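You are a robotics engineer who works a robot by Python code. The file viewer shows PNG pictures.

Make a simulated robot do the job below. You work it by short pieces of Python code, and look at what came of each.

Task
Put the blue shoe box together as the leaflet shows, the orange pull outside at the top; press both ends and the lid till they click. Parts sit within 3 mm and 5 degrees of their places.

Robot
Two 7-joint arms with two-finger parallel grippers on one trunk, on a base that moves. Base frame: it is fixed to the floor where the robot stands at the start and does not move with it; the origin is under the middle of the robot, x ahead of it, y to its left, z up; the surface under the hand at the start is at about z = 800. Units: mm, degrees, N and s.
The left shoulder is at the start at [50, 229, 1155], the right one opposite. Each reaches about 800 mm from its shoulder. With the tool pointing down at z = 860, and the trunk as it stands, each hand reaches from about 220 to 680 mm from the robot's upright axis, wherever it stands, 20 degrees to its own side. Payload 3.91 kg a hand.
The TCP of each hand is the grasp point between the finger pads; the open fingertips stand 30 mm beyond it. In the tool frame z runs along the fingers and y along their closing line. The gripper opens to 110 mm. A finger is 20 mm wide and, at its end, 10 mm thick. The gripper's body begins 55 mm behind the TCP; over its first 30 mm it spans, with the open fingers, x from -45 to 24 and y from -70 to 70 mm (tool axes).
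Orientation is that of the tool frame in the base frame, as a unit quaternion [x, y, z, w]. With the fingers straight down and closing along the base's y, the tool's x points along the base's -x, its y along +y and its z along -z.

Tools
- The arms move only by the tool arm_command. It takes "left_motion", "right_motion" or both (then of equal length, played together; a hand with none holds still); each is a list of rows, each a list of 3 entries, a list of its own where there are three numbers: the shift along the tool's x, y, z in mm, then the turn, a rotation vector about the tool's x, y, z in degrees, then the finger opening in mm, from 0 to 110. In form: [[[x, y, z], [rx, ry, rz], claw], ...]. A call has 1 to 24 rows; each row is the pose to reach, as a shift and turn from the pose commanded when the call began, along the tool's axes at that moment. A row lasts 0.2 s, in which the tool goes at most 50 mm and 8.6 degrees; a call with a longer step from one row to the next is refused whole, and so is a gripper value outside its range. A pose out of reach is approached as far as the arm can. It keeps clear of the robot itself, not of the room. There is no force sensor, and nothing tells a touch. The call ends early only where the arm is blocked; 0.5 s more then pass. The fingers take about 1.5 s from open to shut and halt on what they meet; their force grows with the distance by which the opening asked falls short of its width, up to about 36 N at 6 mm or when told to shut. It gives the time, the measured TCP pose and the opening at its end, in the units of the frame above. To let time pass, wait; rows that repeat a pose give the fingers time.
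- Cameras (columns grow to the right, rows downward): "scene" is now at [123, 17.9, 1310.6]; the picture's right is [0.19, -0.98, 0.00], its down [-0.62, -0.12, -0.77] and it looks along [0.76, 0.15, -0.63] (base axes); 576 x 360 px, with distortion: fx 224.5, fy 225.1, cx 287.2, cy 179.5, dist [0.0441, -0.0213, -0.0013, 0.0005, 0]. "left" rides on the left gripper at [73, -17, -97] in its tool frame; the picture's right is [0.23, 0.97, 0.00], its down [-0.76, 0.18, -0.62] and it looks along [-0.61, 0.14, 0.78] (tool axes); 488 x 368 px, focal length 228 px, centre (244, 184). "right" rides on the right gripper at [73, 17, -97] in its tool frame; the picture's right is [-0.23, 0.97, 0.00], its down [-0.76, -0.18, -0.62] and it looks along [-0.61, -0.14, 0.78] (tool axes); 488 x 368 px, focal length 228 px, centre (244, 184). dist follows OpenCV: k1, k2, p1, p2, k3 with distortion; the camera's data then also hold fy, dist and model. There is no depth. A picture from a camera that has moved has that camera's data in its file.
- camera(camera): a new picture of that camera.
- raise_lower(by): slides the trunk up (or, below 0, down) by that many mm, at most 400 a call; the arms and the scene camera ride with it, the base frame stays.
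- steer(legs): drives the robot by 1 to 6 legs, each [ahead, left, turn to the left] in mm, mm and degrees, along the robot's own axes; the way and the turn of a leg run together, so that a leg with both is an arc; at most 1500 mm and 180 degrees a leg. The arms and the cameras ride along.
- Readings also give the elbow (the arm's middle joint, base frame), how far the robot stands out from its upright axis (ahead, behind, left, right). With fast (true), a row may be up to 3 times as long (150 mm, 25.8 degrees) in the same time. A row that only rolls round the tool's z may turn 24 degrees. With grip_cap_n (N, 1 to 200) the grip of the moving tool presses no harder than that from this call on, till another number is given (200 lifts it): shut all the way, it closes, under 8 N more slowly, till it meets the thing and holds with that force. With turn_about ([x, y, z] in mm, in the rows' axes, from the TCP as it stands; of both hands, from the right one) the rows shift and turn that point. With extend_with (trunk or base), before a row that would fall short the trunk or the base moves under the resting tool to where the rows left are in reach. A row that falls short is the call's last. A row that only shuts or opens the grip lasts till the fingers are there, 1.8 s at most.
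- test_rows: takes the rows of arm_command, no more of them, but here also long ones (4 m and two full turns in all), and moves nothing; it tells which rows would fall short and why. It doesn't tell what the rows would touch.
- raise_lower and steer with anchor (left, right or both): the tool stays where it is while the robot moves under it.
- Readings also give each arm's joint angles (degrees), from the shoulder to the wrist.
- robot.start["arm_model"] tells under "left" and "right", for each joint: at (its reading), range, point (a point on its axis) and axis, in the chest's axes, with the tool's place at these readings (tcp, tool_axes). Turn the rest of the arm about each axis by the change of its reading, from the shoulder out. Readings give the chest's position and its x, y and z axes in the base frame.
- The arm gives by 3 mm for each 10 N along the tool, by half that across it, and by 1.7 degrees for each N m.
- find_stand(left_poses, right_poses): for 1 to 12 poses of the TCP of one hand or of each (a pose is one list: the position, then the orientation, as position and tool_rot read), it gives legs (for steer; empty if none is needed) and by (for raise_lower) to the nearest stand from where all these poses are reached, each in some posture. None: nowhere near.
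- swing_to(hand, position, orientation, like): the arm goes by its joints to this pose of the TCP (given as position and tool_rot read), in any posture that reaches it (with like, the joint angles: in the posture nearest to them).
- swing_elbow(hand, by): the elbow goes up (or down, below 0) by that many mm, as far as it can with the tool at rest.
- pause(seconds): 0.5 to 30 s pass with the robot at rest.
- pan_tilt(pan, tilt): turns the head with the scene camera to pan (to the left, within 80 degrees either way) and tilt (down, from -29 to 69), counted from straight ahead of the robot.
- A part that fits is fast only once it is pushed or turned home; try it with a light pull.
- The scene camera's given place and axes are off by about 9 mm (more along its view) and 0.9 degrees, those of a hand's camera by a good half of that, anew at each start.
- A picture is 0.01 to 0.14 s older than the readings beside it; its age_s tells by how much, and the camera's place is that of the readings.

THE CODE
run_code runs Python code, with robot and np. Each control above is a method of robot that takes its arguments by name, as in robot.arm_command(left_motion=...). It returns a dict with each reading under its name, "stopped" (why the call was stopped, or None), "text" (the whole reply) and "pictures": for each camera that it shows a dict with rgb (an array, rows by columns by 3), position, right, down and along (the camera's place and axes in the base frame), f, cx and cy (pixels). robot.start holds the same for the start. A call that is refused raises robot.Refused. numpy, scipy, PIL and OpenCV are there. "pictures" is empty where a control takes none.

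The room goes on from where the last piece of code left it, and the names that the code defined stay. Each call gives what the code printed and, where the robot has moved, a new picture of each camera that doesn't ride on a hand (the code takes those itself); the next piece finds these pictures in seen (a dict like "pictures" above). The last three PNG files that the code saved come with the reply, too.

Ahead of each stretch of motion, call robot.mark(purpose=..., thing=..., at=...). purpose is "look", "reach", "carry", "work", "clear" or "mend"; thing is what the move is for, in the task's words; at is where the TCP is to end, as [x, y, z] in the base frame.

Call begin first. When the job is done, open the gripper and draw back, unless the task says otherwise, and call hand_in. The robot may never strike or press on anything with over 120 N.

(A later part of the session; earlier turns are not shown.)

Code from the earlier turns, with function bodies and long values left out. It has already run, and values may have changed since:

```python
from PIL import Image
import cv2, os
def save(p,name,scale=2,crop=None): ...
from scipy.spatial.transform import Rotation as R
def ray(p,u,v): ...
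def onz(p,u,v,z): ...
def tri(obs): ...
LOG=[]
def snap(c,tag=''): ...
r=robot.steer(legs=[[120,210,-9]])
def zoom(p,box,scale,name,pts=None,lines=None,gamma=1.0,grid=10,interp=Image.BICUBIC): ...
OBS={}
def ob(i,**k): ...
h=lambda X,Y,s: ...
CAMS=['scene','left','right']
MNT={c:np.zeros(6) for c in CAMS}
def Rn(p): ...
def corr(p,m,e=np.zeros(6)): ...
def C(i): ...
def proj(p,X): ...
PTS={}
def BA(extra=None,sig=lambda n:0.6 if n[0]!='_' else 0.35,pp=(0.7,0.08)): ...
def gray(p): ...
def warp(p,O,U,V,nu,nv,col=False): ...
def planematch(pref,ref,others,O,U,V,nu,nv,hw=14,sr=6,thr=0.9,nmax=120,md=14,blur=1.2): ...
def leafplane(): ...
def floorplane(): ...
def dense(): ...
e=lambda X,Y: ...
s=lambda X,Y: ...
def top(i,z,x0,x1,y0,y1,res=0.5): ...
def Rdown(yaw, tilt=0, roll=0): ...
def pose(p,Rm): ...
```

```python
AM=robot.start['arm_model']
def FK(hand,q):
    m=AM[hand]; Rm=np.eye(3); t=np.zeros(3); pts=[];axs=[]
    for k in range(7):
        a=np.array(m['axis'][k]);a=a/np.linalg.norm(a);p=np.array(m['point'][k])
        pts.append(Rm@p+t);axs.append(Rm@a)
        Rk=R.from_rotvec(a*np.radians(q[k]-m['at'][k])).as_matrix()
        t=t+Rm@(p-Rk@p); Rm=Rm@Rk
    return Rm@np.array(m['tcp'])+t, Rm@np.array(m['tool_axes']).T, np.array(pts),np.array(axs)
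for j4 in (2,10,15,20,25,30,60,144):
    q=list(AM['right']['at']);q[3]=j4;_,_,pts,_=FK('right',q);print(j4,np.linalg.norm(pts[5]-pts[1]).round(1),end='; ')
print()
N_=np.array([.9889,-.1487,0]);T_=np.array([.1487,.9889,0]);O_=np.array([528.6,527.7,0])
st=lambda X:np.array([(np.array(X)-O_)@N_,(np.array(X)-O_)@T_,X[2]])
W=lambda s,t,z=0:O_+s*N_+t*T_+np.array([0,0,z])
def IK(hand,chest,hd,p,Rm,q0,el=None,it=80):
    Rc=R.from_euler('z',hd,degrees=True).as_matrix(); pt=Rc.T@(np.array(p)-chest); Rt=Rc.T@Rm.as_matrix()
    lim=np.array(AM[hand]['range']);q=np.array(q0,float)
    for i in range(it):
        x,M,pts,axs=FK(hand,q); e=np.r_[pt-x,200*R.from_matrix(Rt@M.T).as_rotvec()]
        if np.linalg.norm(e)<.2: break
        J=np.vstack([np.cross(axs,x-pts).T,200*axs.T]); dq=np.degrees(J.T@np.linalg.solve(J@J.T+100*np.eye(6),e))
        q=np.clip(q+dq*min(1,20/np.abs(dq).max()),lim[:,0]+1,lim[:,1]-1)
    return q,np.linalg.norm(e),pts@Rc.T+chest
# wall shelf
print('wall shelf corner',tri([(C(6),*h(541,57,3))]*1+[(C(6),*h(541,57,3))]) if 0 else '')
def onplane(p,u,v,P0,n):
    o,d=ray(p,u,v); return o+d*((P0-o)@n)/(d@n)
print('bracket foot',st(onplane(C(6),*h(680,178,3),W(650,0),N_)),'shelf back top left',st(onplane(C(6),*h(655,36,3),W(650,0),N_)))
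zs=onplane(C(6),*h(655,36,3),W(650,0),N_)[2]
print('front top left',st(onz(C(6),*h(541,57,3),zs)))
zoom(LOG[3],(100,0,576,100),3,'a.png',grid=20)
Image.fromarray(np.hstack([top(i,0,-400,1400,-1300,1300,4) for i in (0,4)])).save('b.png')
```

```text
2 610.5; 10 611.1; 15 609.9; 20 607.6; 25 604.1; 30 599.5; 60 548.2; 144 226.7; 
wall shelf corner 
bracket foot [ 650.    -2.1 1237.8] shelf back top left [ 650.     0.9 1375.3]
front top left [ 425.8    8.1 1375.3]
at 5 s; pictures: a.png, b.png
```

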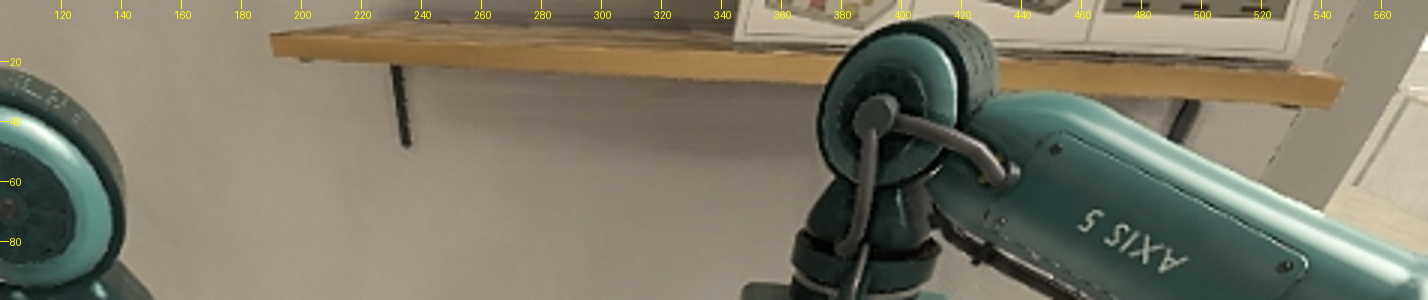

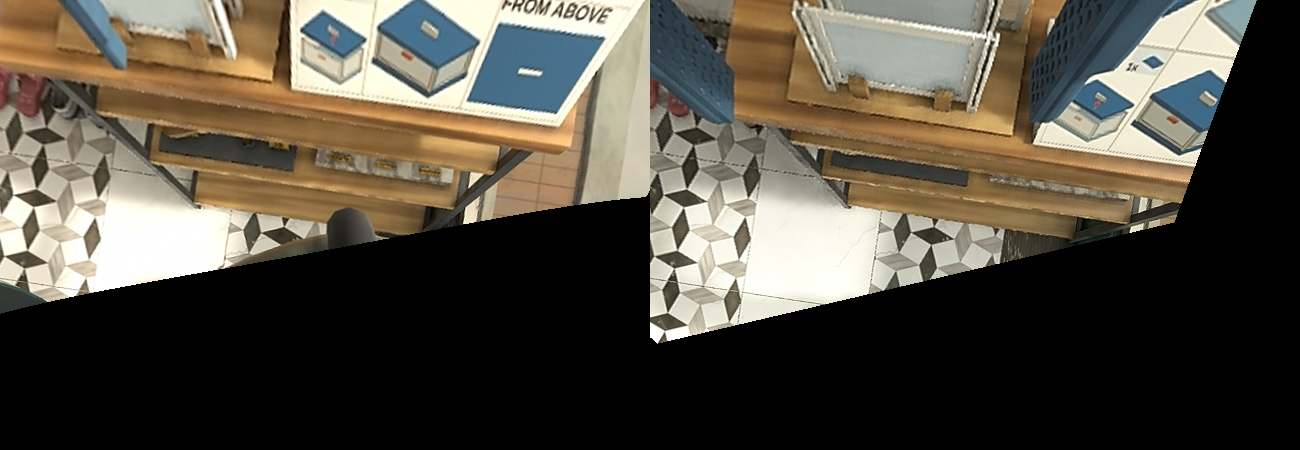

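```python
print('wall shelf corner',st(tri([(C(6),179.8,18.5),(C(3),189.5,10.8)])[0]),tri([(C(6),179.8,18.5),(C(3),189.5,10.8)])[1])
rng=np.random.default_rng(0)
def sols(hand,chest,hd,p,Rm,n=40):
    lim=np.array(AM[hand]['range']);out=[]
    for i in range(n):
        q0=np.array([rng.uniform(0,150),rng.uniform(0,110),rng.uniform(-140,140),60,rng.choice([-90,90]),0,rng.uniform(-150,150)]);q0[5]=rng.choice([-70,70])
        q,e,pts=IK(hand,chest,hd,p,Rm,q0,it=40)
        if e<1: out.append((q,st(pts[3])))
    return out
def show(nm,hand,s0,t0,zc,rel,p,Rm,k=5):
    o=sols(hand,W(s0,t0,zc),rel-8.55,p,Rm)
    o=[x for x in o if x[0][5]>0]; o.sort(key=lambda x:x[1][2]); print(nm,len(o))
    for x in o[::max(1,len(o)//k)]: print('    ',np.round(x[0]).astype(int),'elbow',np.round(x[1]).astype(int))
A=(-320,-350,1278,40)
for yaw in (261.3,81.3):
    show('end1 %d'%yaw,'right',*A,[543.8,249.9,930],Rdown(yaw,-25))
show('endL','right',*A,[907,219,935],Rdown(180.7,-25))
show('endR','right',*A,[910,-97,935],Rdown(180.7,-25))
B=(-278,-375,1200,75)
for yaw,dy in ((270.7,50),(90.7,-50)):
    show('pick back %d'%yaw,'right',*B,[733.4+dy*.15,220.5+dy,915],Rdown(yaw-9.4,-25))
    show('back %d'%yaw,'right',*B,[1011.5,63+dy,930],Rdown(yaw,-25))
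```

```text
wall shelf corner [ 408.5   -2.3 1377.4] [0.4, 0.4]
end1 261 13
     [ -10   -3    5  130 -161  105  -48] elbow [-168 -502  969]
     [  -9   -6    6  130 -163  105  -51] elbow [-176 -491  970]
     [  -9   -6    6  130 -163  105  -51] elbow [-176 -491  970]
     [  50   66  -86  130 -134   52   22] elbow [ 128 -632 1186]
     [  88   60 -129  130 -138   40   40] elbow [ 161 -587 1259]
     [ 100   53 -145  130 -145   33   54] elbow [ 170 -551 1297]
     [ 101   52 -146  130 -146   33   55] elbow [ 171 -548 1300]
end1 81 1
     [  78   34 -109  106  -97   92 -155] elbow [ 166 -448 1215]
endL 12
     [ 45   4  21  57 163  76  11] elbow [  61 -366 1073]
     [ 48  -2  34  57 152  73   4] elbow [  51 -338 1083]
     [ 50  -4  39  57 148  72   2] elbow [  48 -328 1089]
     [  59   39  -63   57 -132   65   50] elbow [ 151 -490 1156]
     [  78   41 -103   57 -109   52   59] elbow [ 171 -482 1221]
     [  85   39 -119   57 -100   46   61] elbow [ 174 -470 1246]
endR 16
     [ 46  23  62  56 163  75 -34] elbow [ 112 -464 1091]
     [ 53  20  73  56 151  73 -41] elbow [ 122 -440 1111]
     [  29   65  -29   56 -114   55   12] elbow [ 107 -653 1166]
     [ 82  23 118  56 105  50 -60] elbow [ 164 -420 1231]
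     [  80   72 -115   56  -79   36   15] elbow [ 136 -644 1251]
     [ 95  32 141  56  77  35 -61] elbow [ 175 -463 1284]
pick back 270 15
     [  -7   16   53  124 -138  114  -43] elbow [  46 -433  906]
     [  62   -6   95  124  138  114 -126] elbow [  13 -118 1053]
     [ 118  126 -128  124 -106   63  -13] elbow [ 169 -592 1108]
     [  98    5  119  124  114   82 -149] elbow [  80 -103 1236]
     [ 114   15  126  124  107   65 -155] elbow [ 119 -145 1308]
back 270 8
     [   6   74   27   24 -102   89  -93] elbow [ 253 -438 1124]
     [  0  78  13  24 -82  85 -93] elbow [ 255 -445 1139]
     [  76   66  121   24   99   88 -117] elbow [ 263 -359 1163]
     [ 23  86 -52  24 -38  77 -97] elbow [ 260 -442 1171]
     [ 32  87 -65  24 -35  76 -98] elbow [ 261 -440 1174]
     [ 52  87 -90  24 -29  76 -99] elbow [ 262 -438 1177]
     [  60   87 -100   24  -27   76  -99] elbow [ 262 -437 1178]
     [  86   86 -134   25  -18   75 -101] elbow [ 263 -433 1183]
pick back 90 9
     [ 33  -7  67 119 114 114  67] elbow [ -14 -211  945]
     [ 36  -8  69 119 111 111  66] elbow [ -17 -199  954]
     [ 41  -9  73 119 108 106  64] elbow [ -21 -176  972]
     [ 47 -11  77 119 104 101  63] elbow [ -23 -156  992]
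     [ 49 -11  79 119 103  99  62] elbow [ -23 -149 1000]
     [ 52 -12  81 119 101  96  62] elbow [ -23 -140 1011]
     [ 63 -13  91 119  95  84  60] elbow [ -19 -109 1062]
     [ 76 -11 101 119  88  71  60] elbow [  -7  -88 1121]
     [ 86  -9 109 119  81  61  61] elbow [   9  -81 1169]
back 90 7
     [ 75  54 106  35  68  71  71] elbow [ 250 -299 1151]
     [ 76  54 107  35  66  71  72] elbow [ 251 -299 1154]
     [ 77  54 108  35  65  70  72] elbow [ 251 -300 1156]
     [ 80  55 112  35  57  68  73] elbow [ 253 -301 1165]
     [  82   87 -114   35  -88   78  106] elbow [ 263 -434 1187]
     [  89   87 -122   35  -87   77  106] elbow [ 263 -433 1188]
     [  99   86 -135   35  -84   76  106] elbow [ 263 -431 1191]
at 5 s; pictures: none, as the robot has not moved
```

```python
from scipy.spatial.transform import Slerp
LAST={}
def upd(r,show=True):
    LAST.update({k:v for k,v in r.items() if k not in('pictures',)})
    if show:
        print('stopped',r['stopped'],'t',r.get('time_s'),'| R',r['right_position'],'ypr',np.round(ytr(R.from_quat(r['right_tool_rot'])),2).tolist(),'gap',r['right_finger_gap'],'q',r['right_joint angles'],'elbow(s,t,z)',st(r['right_elbow']),'base',r['robot x, y, heading'],'chest z',r['chest position'][2])
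    return r
def ytr(Rm):
    a=(R.from_quat([0,1,0,0]).inv()*Rm).as_euler('ZYX',degrees=True); return np.array([(-a[0])%360,-a[1],a[2]])
print(ytr(Rdown(261,-25,3)))
def legto(s0,t0,rel):
    x,y,hd=LAST['robot x, y, heading']; g=W(s0,t0)[:2]-np.array([x,y]); dth=rel-8.55-hd
    a=np.radians(hd+dth/2); k=1 if abs(dth)<1e-3 else np.radians(dth/2)/np.sin(np.radians(dth/2))
    return [float(k*(g[0]*np.cos(a)+g[1]*np.sin(a))),float(k*(-g[0]*np.sin(a)+g[1]*np.cos(a))),float(dth)]
upd(r)  if 'right_position' in r else None
LAST['robot x, y, heading']=[134.8,192.4,-8.8]
_snap0=snap
def snap(c,tag=''):
    p=_snap0(c,tag); p['r']=dict(LAST); return len(LOG)-1
leg=legto(-325,-370,42); print(leg)
robot.mark(purpose='reach',thing='first end panel',at=[615,420,1200])
r=upd(robot.steer(legs=[leg])); print(r['text'])
i0=snap('scene','A0')
r=upd(robot.pan_tilt(pan=-47,tilt=44))
ii=[snap(c,'A') for c in CAMS]; print(i0,ii)
save(LOG[i0],'a.png',2);save(LOG[ii[0]],'s.png',3);save(LOG[ii[2]],'r.png',2)
```

```text
[261. -25.   3.]
stopped None t 4.6 | R [615.3, 38.1, 1201.5] ypr [351.05, -0.0, 0.0] gap 109.8 q [92.8, 20.8, -73.1, 81.8, -89.9, 108.1, -118.5] elbow(s,t,z) [   5.2 -712.  1298.7] base [134.8, 192.4, -8.8] chest z 1278.2
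[21.25151394647052, 13.927486304116952, 42.25]
stopped None t 7.1 | R [617.1, 408.5, 1202.0] ypr [31.94, 0.08, 0.14] gap 109.8 q [92.8, 20.8, -73.1, 81.9, -89.9, 108.1, -118.5] elbow(s,t,z) [ 144.5 -387.1 1298.2] base [149.1, 212.9, 31.9] chest z 1278.6
time_s: 7.1
left_position: [311.2, 596.0, 1191.0]
left_tool_rot: [-0.276, 0.961, 0.0, 0.0]
left_finger_gap: 110.1
left_joint angles: [-26.7, 127.5, 38.4, 127.1, 120.3, -75.0, 54.0]
left_elbow: [33.0, 685.5, 1449.8]
right_position: [617.1, 408.5, 1202.0]
right_tool_rot: [-0.275, 0.961, -0.001, 0.001]
right_finger_gap: 109.8
right_joint angles: [92.8, 20.8, -73.1, 81.9, -89.9, 108.1, -118.5]
right_elbow: [613.9, 123.4, 1298.2]
trunk travel left (down, up): [-499.0, 4.0]
robot x, y, heading: [149.1, 212.9, 31.9]
stands out: [546.0, 295.0, 539.0, 390.0]
chest position: [151.4, 212.4, 1278.6]
chest axes: [[0.8479, 0.5302, 0.0], [-0.5302, 0.8479, 0.0002], [0.0001, -0.0001, 1.0]]
head pan, tilt: [10.8, 39.2]
stopped None t 8.7 | R [617.0, 408.8, 1202.0] ypr [32.05, -0.0, 0.0] gap 109.8 q [92.8, 20.8, -73.1, 81.9, -89.9, 108.1, -118.5] elbow(s,t,z) [ 144.5 -387.1 1298.2] base [149.1, 213.0, 31.9] chest z 1278.6
9 [10, 11, 12]
at 9 s; pictures: scene, a.png, s.png, r.png
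```

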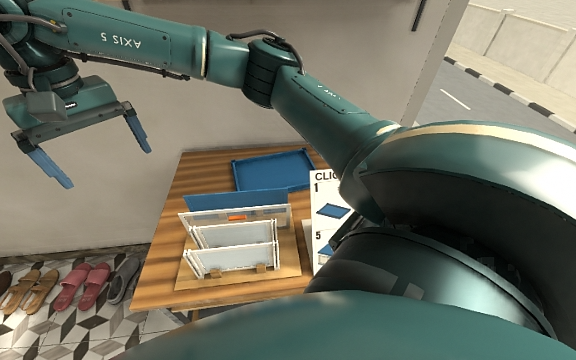

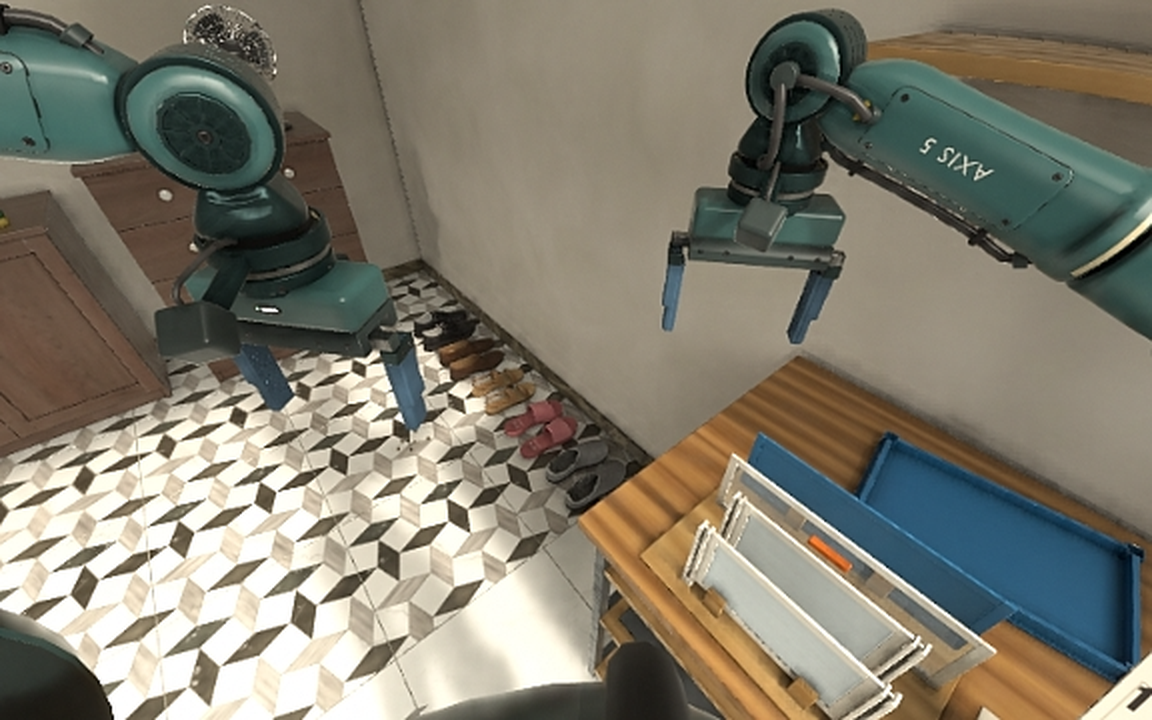

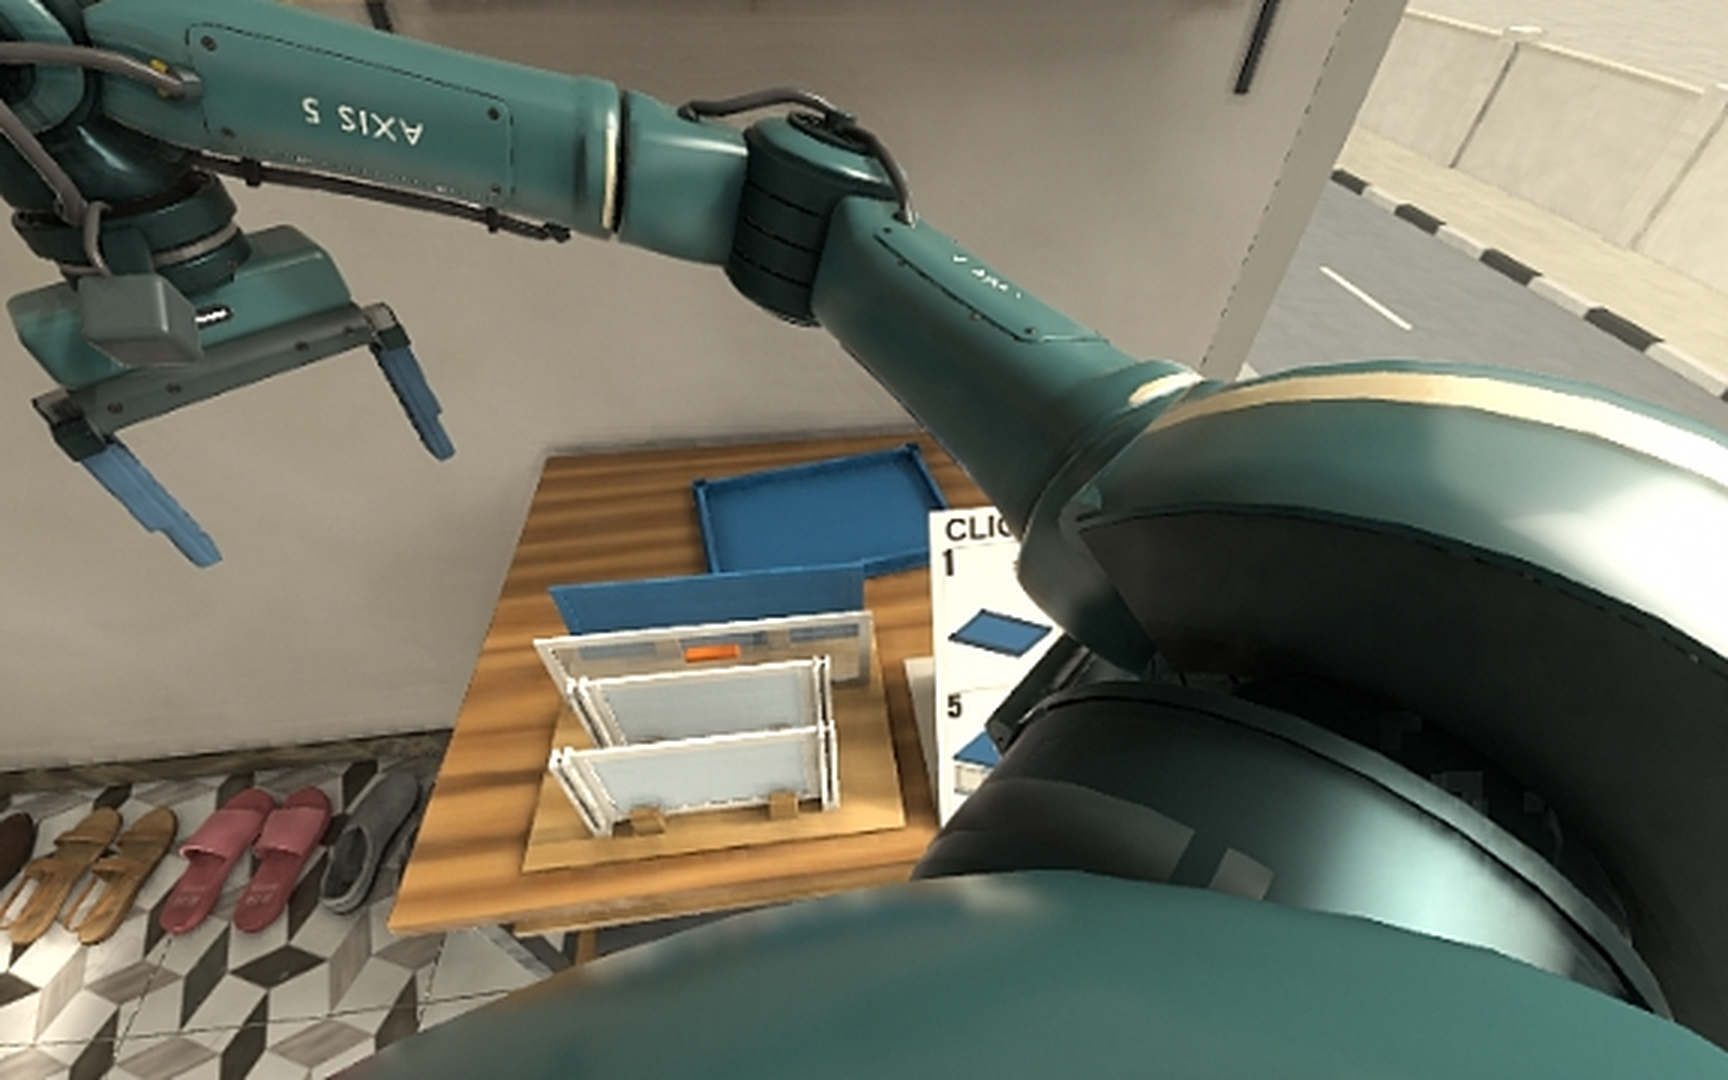

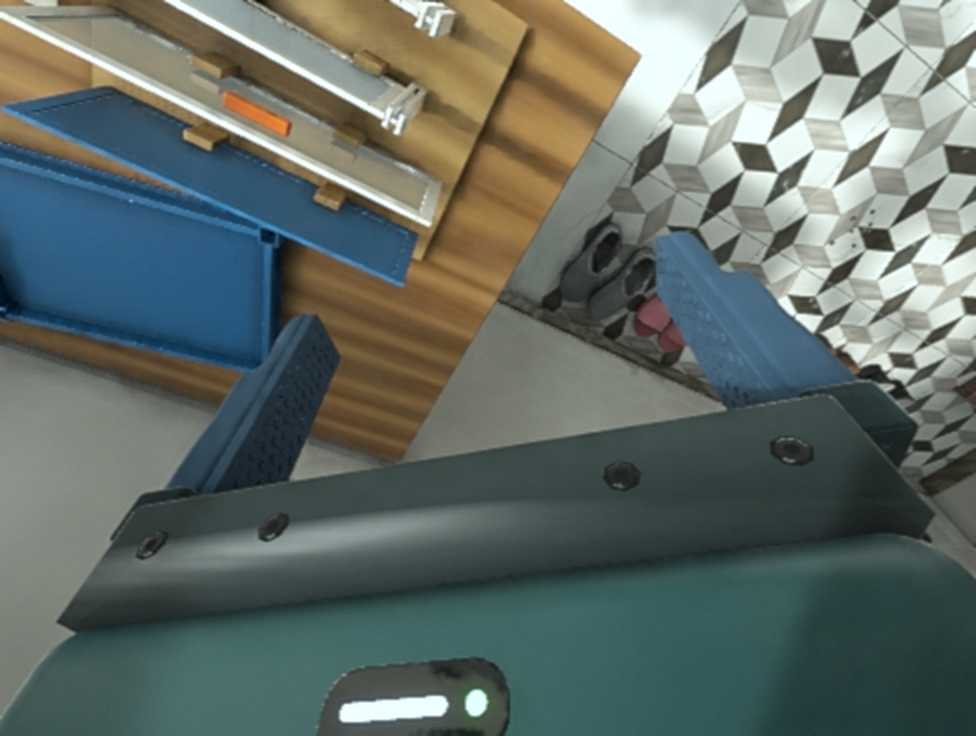

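```python
from scipy.interpolate import PchipInterpolator
def cur(): return np.array(LAST['right_position'],float),R.from_quat(LAST['right_tool_rot'])
GAP=[110.]
def plan(wps,v=40,w=7.0,start=None,n=None,ease=True):
    # wps: list of (pos, Rot, gap); smooth path from the present pose
    p0,R0=start if start else cur()
    Ps=np.array([p0]+[np.array(a[0],float) for a in wps]); Rs=R.concatenate([R0]+[a[1] for a in wps]); G=np.array([GAP[0]]+[a[2] for a in wps],float)
    seg=[max(np.linalg.norm(Ps[k+1]-Ps[k])/v,np.degrees((Rs[k].inv()*Rs[k+1]).magnitude())/w,0.2) for k in range(len(wps))]
    u=np.r_[0,np.cumsum(seg)]; fp=PchipInterpolator(u,Ps); fr=Slerp(u,Rs)
    N=n or max(1,int(np.ceil(u[-1]+(1 if ease and u[-1]>1 else 0))))
    while True:
        wt=np.ones(N)
        if ease and N>2: wt[0]=wt[-1]=0.5
        uu=np.clip(np.cumsum(wt)/wt.sum()*u[-1],0,u[-1]); pp=fp(uu); rr=fr(uu)
        dp=np.linalg.norm(np.diff(np.vstack([p0,pp]),axis=0),axis=1); al=R.concatenate([R0,rr]); dr=np.degrees((al[:-1].inv()*al[1:]).magnitude())
        if dp.max()<49 and dr.max()<8.4: break
        N+=1
    return [[np.round(R0.inv().apply(pp[k]-p0),2).tolist(),np.round(np.degrees((R0.inv()*rr[k]).as_rotvec()),3).tolist(),round(float(np.interp(uu[k],u,G)),1)] for k in range(N)]
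def test(wps,**k):
    rows=plan(wps,**k); print(len(rows),robot.test_rows(right_motion=rows)['text'])
def go(wps,kw={},**k):
    rows=plan(wps,**k); assert len(rows)<=24,len(rows)
    r=upd(robot.arm_command(right_motion=rows,**kw)); GAP[0]=wps[-1][2]
    p,Rm=cur(); print('   rows',len(rows),'off',p-np.array(wps[-1][0]),np.round(np.degrees((Rm*wps[-1][1].inv()).as_rotvec()),2).tolist())
    return r
w1=([590,320,1130],Rdown(-35,-8),75); w2=([548,252,1070],Rdown(-98.7,-25),45); w3=([543.8,249.9,930],Rdown(-98.7,-25),45)
test([w1,w2,w3])
```

```text
24 every row is in reach
at 9 s; pictures: scene
```

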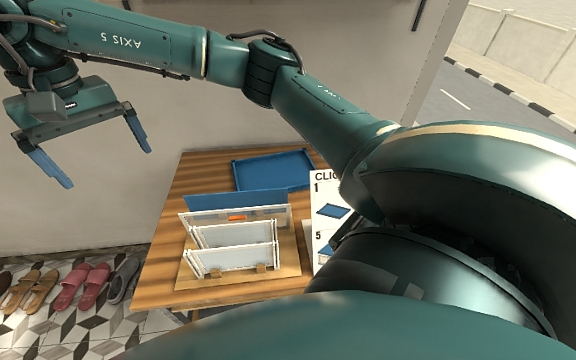

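```python
robot.mark(purpose='reach',thing='first end panel',at=[544,250,930])
go([w1]); a=snap('right','w1')
go([w2]); b=snap('right','w2'); c=snap('scene','w2'); print(a,b,c)
zoom(LOG[a],(0,0,488,280),3,'a.png',grid=20); zoom(LOG[b],(0,0,488,280),3,'b.png',grid=20)
```

```text
stopped None t 11.7 | R [589.4, 320.2, 1130.7] ypr [324.75, -8.02, 0.14] gap 75.3 q [90.4, 42.7, -83.6, 106.8, -81.8, 91.0, -48.2] elbow(s,t,z) [ 169.  -501.2 1284.9] base [149.1, 213.0, 31.9] chest z 1281.4
   rows 11 off [-0.6  0.2  0.7] [-0.1, 0.09, -0.23]
stopped None t 14.5 | R [548.7, 251.4, 1068.6] ypr [261.54, -25.24, -0.1] gap 45.0 q [75.1, 68.8, -83.7, 137.4, -108.0, 65.0, 20.9] elbow(s,t,z) [ 140.6 -640.3 1252.3] base [149.1, 213.0, 31.9] chest z 1281.4
   rows 11 off [ 0.7 -0.6 -1.4] [0.22, -0.13, 0.2]
13 14 15
at 14 s; pictures: scene, a.png, b.png
```

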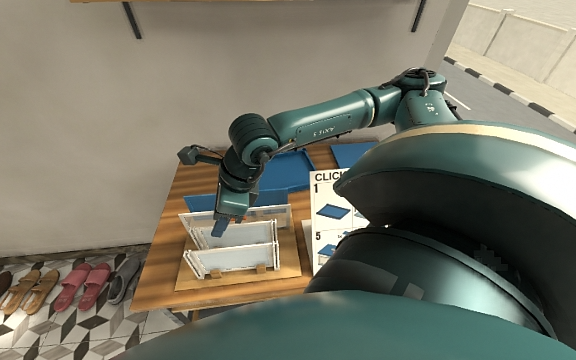

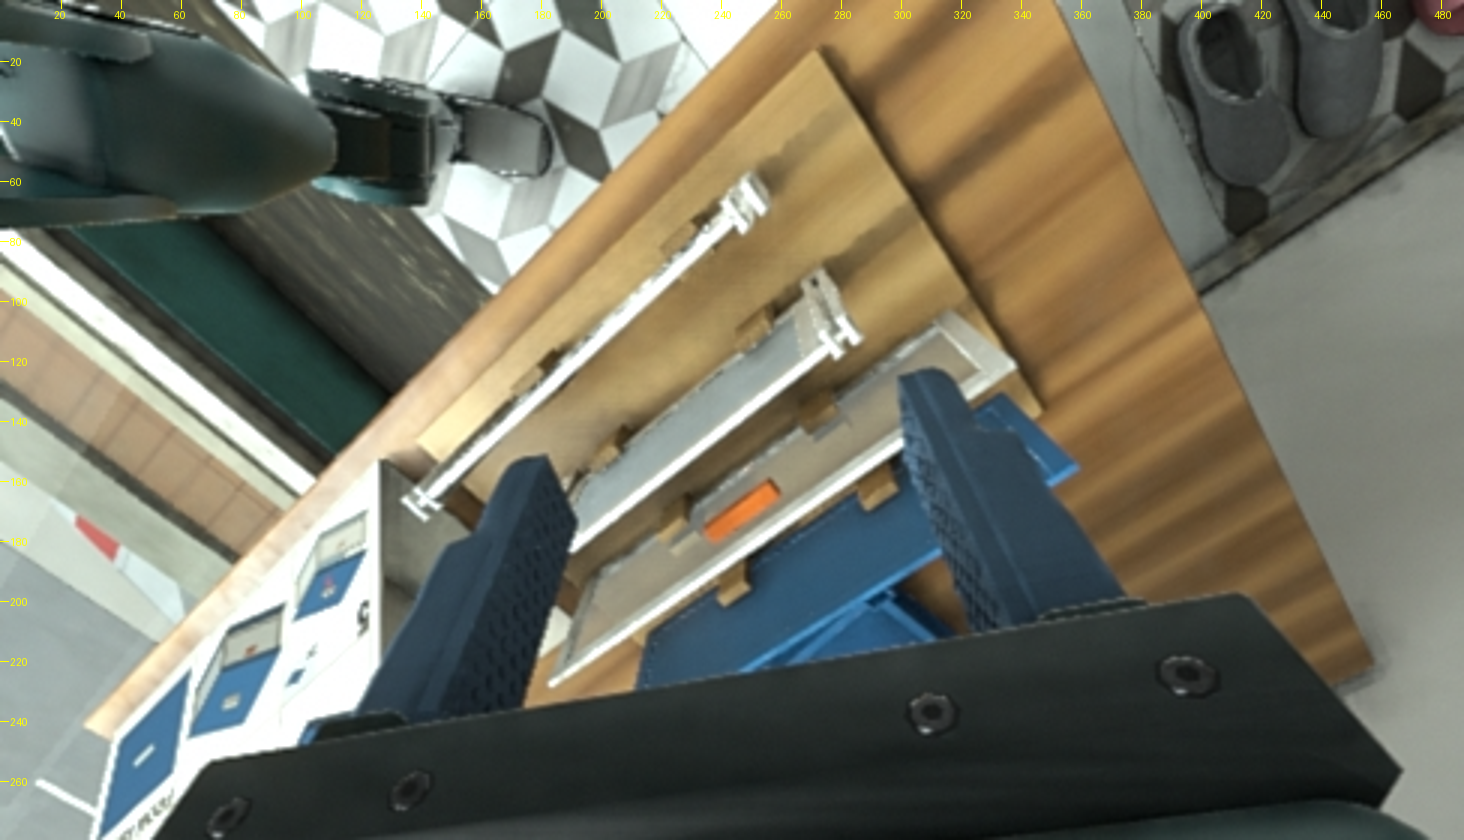

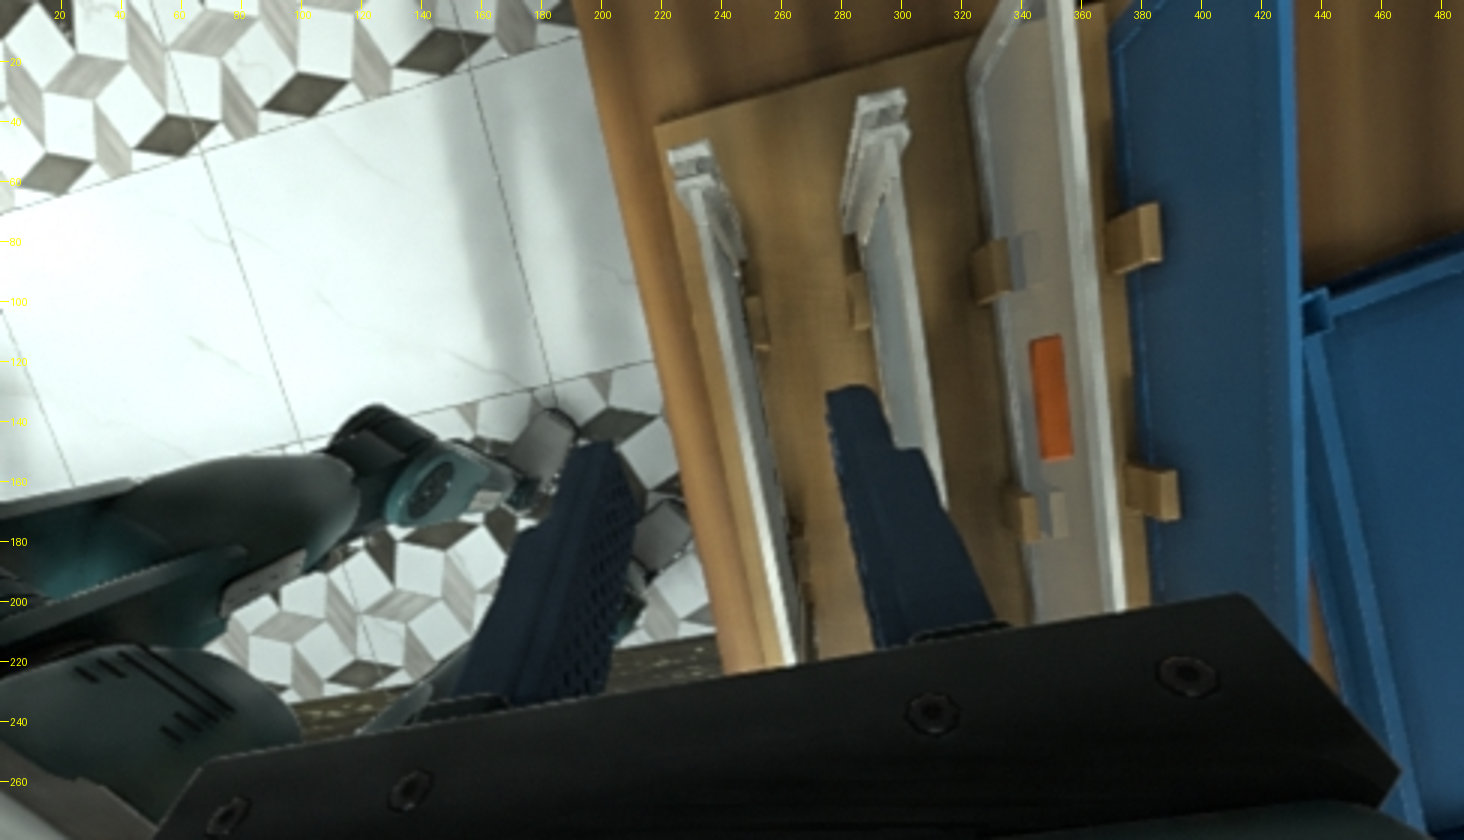

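```python
def shelfplane(): return W(-20,20,798),-T_*2,N_*2,480,340
def dense():
    for n in [n for n in OBS if n[0]=='_']: del OBS[n]
    allp=list(range(min(len(LOG),16)))
    planematch('_l',5,[i for i in allp if i!=5],*leafplane(),hw=14,nmax=70,blur=1.8)
    planematch('_f',4,[i for i in allp if i!=4],*floorplane(),hw=14,nmax=150)
    planematch('_f',14,[i for i in allp if i!=14],*floorplane(),hw=14,nmax=100)
    planematch('_f',13,[i for i in allp if i!=13],*floorplane(),hw=14,nmax=100)
    planematch('_f',12,[i for i in allp if i!=12],*floorplane(),hw=14,nmax=60)
ob(13,rackFL=h(820,48,3),rackFR=h(416,441,3),leafBL=h(379,460,3),shelfBL=h(1376,662,3),frontTR=h(551,686,3),blueTL=h(1078,467,3),frontTL=h(1016,365,3),shelfFR=h(84,724,3))
ob(14,rackFL=h(654,126,3))
ob(12,rackFL=h(528,27,2),shelfFL=h(639,56,2),shelfBL=h(403,460,2),blueTL=h(404,284,2),blueTR=h(6,107,2),frontTL=h(431,223,2))
ob(10,rackFL=h(524,870,3),rackFR=h(904,826,3),shelfFL=h(388,927,3),shelfBL=h(548,456,3),leafTL=h(930,512,3),blueTL=h(549,588,3),frontTL=h(532,641,3),frontTR=h(872,611,3))
ob(9,shelfFL=h(578,519,2),shelfBL=h(796,355,2),rackFL=h(641,552,2),frontTR=h(996,652,2),frontTL=h(734,454,2))
ERR=BA(); dense(); ERR=BA()
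def prune(ERR,th=0.8):
    for (n,i),e in ERR.items():
        if n[0]=='_' and e>th and n in OBS and i in OBS[n]: del OBS[n][i]
prune(ERR); ERR=BA()
for n in PTS:
    if n[0]!='_': print(n,PTS[n])
```

```text
scene [7.52, 1.91, -10.81, -0.88, 0.65, 0.19] sd [1.33, 1.65, 1.84, 0.11, 0.1, 0.09]
left [4.41, -0.46, 7.05, -0.25, 0.22, 0.31] sd [1.16, 1.33, 1.83, 0.11, 0.11, 0.1]
right [3.07, 2.04, -3.68, 0.4, -0.39, 0.26] sd [1.02, 1.25, 1.82, 0.12, 0.11, 0.09]
0 165 med 0.09 max 2.22 shelfFL [-0.09, -0.08, 0.11, 0.01, 0.0, -0.02]
1 95 med 0.12 max 4.94 _f_4_114 [0.12, 0.32, 0.21, 0.02, 0.05, -0.03]
2 50 med 0.06 max 0.72 leafBL [0.58, -0.06, -0.2, 0.01, -0.0, 0.03]
3 187 med 0.08 max 0.97 _f_4_61 [0.12, -0.22, 0.27, 0.01, 0.01, -0.02]
4 124 med 0.11 max 2.52 _f_4_123 [-0.38, 0.17, -0.32, 0.02, 0.01, 0.01]
5 83 med 0.09 max 0.49 rackFR [0.22, -0.33, -0.21, -0.01, 0.04, -0.07]
6 140 med 0.10 max 2.04 _f_4_114 [-0.08, 0.02, -0.2, 0.01, -0.03, 0.01]
7 65 med 0.11 max 2.59 _f_4_61 [0.28, -0.28, -0.07, -0.04, -0.06, 0.01]
8 61 med 0.08 max 0.33 frontTR [-0.48, 0.49, 0.03, 0.0, 0.01, 0.0]
9 5 med 0.67 max 1.76 rackFL [-0.05, 0.09, -0.0, -0.0, 0.01, 0.0]
10 8 med 0.52 max 0.90 shelfBL [-0.0, 0.03, -0.16, -0.02, 0.04, 0.03]
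12 6 med 0.51 max 0.90 shelfBL [-0.12, -0.01, 0.68, -0.0, -0.01, -0.02]
13 8 med 0.36 max 0.64 rackFL [-0.3, 0.04, -0.09, -0.01, 0.01, 0.04]
14 1 med 0.32 max 0.32 rackFL [0.2, -0.18, -0.08, -0.02, -0.02, -0.01]
_l 5 {0: 49, 1: 1, 2: 31, 3: 59, 4: 8, 6: 58, 7: 0, 8: 43, 9: 0, 10: 7, 11: 0, 12: 0, 13: 17, 14: 0, 15: 8}
_f 4 {0: 90, 1: 94, 2: 0, 3: 93, 5: 0, 6: 49, 7: 55, 8: 0, 9: 78, 10: 13, 11: 86, 12: 59, 13: 0, 14: 0, 15: 13}
_f 14 {0: 0, 1: 0, 2: 0, 3: 0, 4: 0, 5: 0, 6: 0, 7: 0, 8: 0, 9: 0, 10: 0, 11: 2, 12: 0, 13: 2, 15: 0}
_f 13 {0: 0, 1: 0, 2: 0, 3: 0, 4: 0, 5: 0, 6: 0, 7: 0, 8: 0, 9: 0, 10: 0, 11: 0, 12: 3, 14: 1, 15: 0}
_f 12 {0: 51, 1: 40, 2: 0, 3: 50, 4: 49, 5: 0, 6: 23, 7: 27, 8: 0, 9: 42, 10: 2, 11: 48, 13: 0, 14: 0, 15: 1}
scene [7.61, 2.71, -11.47, -0.79, 0.63, 0.1] sd [0.95, 1.32, 1.53, 0.06, 0.08, 0.07]
left [4.73, -1.59, 6.1, -0.37, 0.22, 0.16] sd [0.9, 1.13, 1.54, 0.07, 0.07, 0.08]
right [3.38, 1.85, -4.41, 0.34, -0.4, 0.23] sd [0.8, 1.04, 1.44, 0.06, 0.07, 0.08]
0 199 med 0.10 max 2.22 shelfFL [0.14, -0.09, 0.05, 0.0, 0.0, -0.0]
1 136 med 0.10 max 4.98 _f_4_114 [0.1, 0.3, 0.18, 0.02, 0.05, -0.05]
2 35 med 0.08 max 0.73 leafBL [0.62, -0.18, -0.03, -0.01, 0.01, 0.04]
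3 218 med 0.11 max 0.98 _f_4_60 [0.22, -0.1, 0.07, -0.01, 0.01, -0.01]
4 178 med 0.12 max 2.53 _f_4_124 [-0.48, 0.22, -0.48, 0.02, 0.02, -0.01]
5 64 med 0.09 max 0.54 rackFR [0.17, -0.41, -0.23, -0.02, 0.04, -0.06]
6 145 med 0.11 max 2.12 _f_4_114 [-0.34, 0.1, -0.13, 0.01, -0.02, 0.01]
7 90 med 0.10 max 2.56 _f_4_60 [0.29, -0.17, 0.05, -0.02, -0.03, -0.01]
8 49 med 0.08 max 0.47 frontTR [-0.7, 0.46, 0.11, -0.02, 0.02, -0.01]
9 125 med 0.09 max 2.00 rackFL [-0.13, 0.16, -0.09, -0.01, 0.01, -0.02]
10 30 med 0.09 max 1.07 shelfBL [-0.1, -0.11, 0.05, -0.0, 0.0, 0.01]
11 136 med 0.10 max 0.69 _f_4_32 [0.12, -0.09, 0.06, 0.03, -0.04, 0.07]
12 120 med 0.17 max 0.99 shelfBL [0.03, 0.04, 0.59, 0.08, 0.04, -0.06]
13 31 med 0.20 max 2.45 _f_13_22 [-0.2, 0.24, -0.43, -0.05, 0.02, 0.01]
14 6 med 0.23 max 2.15 _f_14_26 [0.29, -0.3, 0.1, -0.03, -0.03, 0.05]
15 22 med 0.07 max 0.26 _f_4_44 [-0.05, -0.08, 0.06, -0.0, 0.01, 0.0]
scene [7.27, 2.53, -11.25, -0.8, 0.67, 0.09] sd [0.96, 1.32, 1.54, 0.06, 0.08, 0.07]
left [4.72, -1.41, 6.16, -0.36, 0.19, 0.16] sd [0.9, 1.14, 1.54, 0.07, 0.07, 0.08]
right [3.4, 2.09, -4.38, 0.35, -0.42, 0.23] sd [0.8, 1.05, 1.44, 0.06, 0.07, 0.08]
0 198 med 0.10 max 2.18 shelfFL [0.07, -0.15, 0.08, 0.0, 0.0, -0.0]
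1 131 med 0.10 max 0.59 _f_4_65 [-0.09, -0.02, 0.41, 0.02, 0.04, -0.04]
2 35 med 0.08 max 0.69 leafBL [0.63, -0.17, -0.14, -0.01, 0.0, 0.04]
3 217 med 0.10 max 0.94 shelfFR [0.17, -0.11, 0.13, -0.01, 0.01, -0.01]
4 174 med 0.11 max 1.01 leafBL [-0.36, 0.44, -0.61, 0.02, 0.02, -0.01]
5 64 med 0.09 max 0.51 rackFR [0.18, -0.36, -0.31, -0.02, 0.04, -0.06]
6 144 med 0.11 max 0.73 blueTR [-0.21, 0.09, -0.18, 0.01, -0.02, 0.01]
7 89 med 0.10 max 1.21 rackFL [0.36, -0.11, -0.01, -0.03, -0.04, -0.01]
8 49 med 0.08 max 0.40 frontTR [-0.63, 0.52, -0.01, -0.02, 0.02, -0.0]
9 125 med 0.09 max 1.97 rackFL [-0.11, 0.14, -0.08, -0.02, 0.02, -0.02]
10 30 med 0.08 max 1.04 shelfBL [-0.09, -0.06, 0.03, -0.01, -0.0, 0.01]
11 136 med 0.10 max 0.76 _f_12_35 [0.12, -0.05, 0.01, 0.02, -0.03, 0.06]
12 116 med 0.16 max 0.89 shelfBL [-0.03, -0.01, 0.88, 0.05, 0.04, -0.07]
13 28 med 0.19 max 0.73 _l_5_23 [-0.23, 0.15, -0.33, -0.02, 0.0, 0.03]
14 5 med 0.18 max 0.34 rackFL [0.25, -0.27, 0.01, -0.04, -0.01, 0.03]
15 22 med 0.07 max 0.26 _f_4_44 [-0.02, -0.04, 0.03, -0.01, 0.0, 0.0]
shelfBL [1166.3  437.9  791.1]
rackFL [544.2 424.1 802.5]
rackFR [490.8  88.1 805.1]
leafTL [ 627.9   37.4 1063.3]
leafBL [477.4  57.1 805.3]
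blueTL [758.  375.9 926.7]
blueTR [711.3  67.4 923.2]
frontTL [695.4 386.1 926.1]
frontTR [646.8  77.6 926.7]
sFL [1011.7  222.8  822.2]
sFR [1012.   -93.6  824.5]
lidFL [1014.5 -220.2  819.6]
leafTR [ 568.7 -379.7 1064. ]
leafBR [ 419.2 -358.5  805.8]
shelfFL [531.6 530.3 794.3]
shelfFR [ 392.3 -380.8  798.2]
at 14 s; pictures: none, as the robot has not moved
```

```python
# nominal mount of the right camera in the tool frame
al=np.array([-73,-17,94.]);al/=np.linalg.norm(al); rt=np.cross(al,[0,0,1.]);rt/=np.linalg.norm(rt); dn=np.cross(al,rt); RM=np.stack([rt,dn,al],1); print(np.round(RM.T,3).tolist())
TM=np.array([73,17,-97.])
for i in (12,13,14):
    p=LOG[i]; Rt=R.from_quat(p['r']['right_tool_rot']); print(np.round(Rt.inv().apply(p['position']-np.array(p['r']['right_position'])),2).tolist(),np.round(np.degrees((Rt.inv()*R.from_matrix(Rn(p)@RM.T)).as_rotvec()),2).tolist(),np.round(Rt.inv().apply(p['along']),4).tolist())
def toolcam(i,m=None):
    p=dict(LOG[i]); p['position']=TM.copy(); p['right'],p['down'],p['along']=RM.T
    return corr(p,MNT['right'] if m is None else m)
def fingerlines(g):
    L=[]
    for sy in (1,-1):
        y=sy*g/2
        L+=[([10,y,30],[-10,y,30]),([10,y,30],[10,y,-20]),([-10,y,30],[-10,y,-20]),([10,y,30],[10,y+sy*10,30])]
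    return L
def hcat(ims,name,cols=None):
    cols=cols or len(ims); w=max(i.width for i in ims);hh=max(i.height for i in ims); rows=(len(ims)+cols-1)//cols
    o=Image.new('RGB',(w*cols,hh*rows))
    for k,i in enumerate(ims): o.paste(i,((k%cols)*w,(k//cols)*hh))
    o.save(name)
hcat([zoom(toolcam(i),b,8,None,lines=fingerlines(g),gamma=.6) for i,g,b in ((5,109.8,(130,145,190,215)),(12,109.8,(130,145,190,215)),(14,45,(170,135,230,205)),(8,109.8,(315,105,375,175)),(12,109.8,(315,105,375,175)),(14,45,(260,115,320,185)))],'a.png',3)
hcat([zoom(LOG[14],(210,20,320,110),8,None),zoom(LOG[13],(225,45,300,130),8,None)],'b.png')
hcat([zoom(LOG[13],(120,135,195,200),8,None),zoom(LOG[12],(170,0,245,80),8,None)],'c.png')
```

```text
[[-0.227, 0.974, 0.0], [-0.761, -0.177, -0.623], [-0.607, -0.141, 0.782]]
[71.54, 17.65, -98.0] [-0.02, 0.02, -0.05] [-0.607, -0.1405, 0.7822]
[73.22, 17.08, -96.78] [-0.12, -0.03, -0.02] [-0.6077, -0.1396, 0.7818]
[73.65, 17.83, -96.7] [0.11, 0.12, -0.04] [-0.6056, -0.1425, 0.7829]
at 14 s; pictures: a.png, b.png, c.png
```

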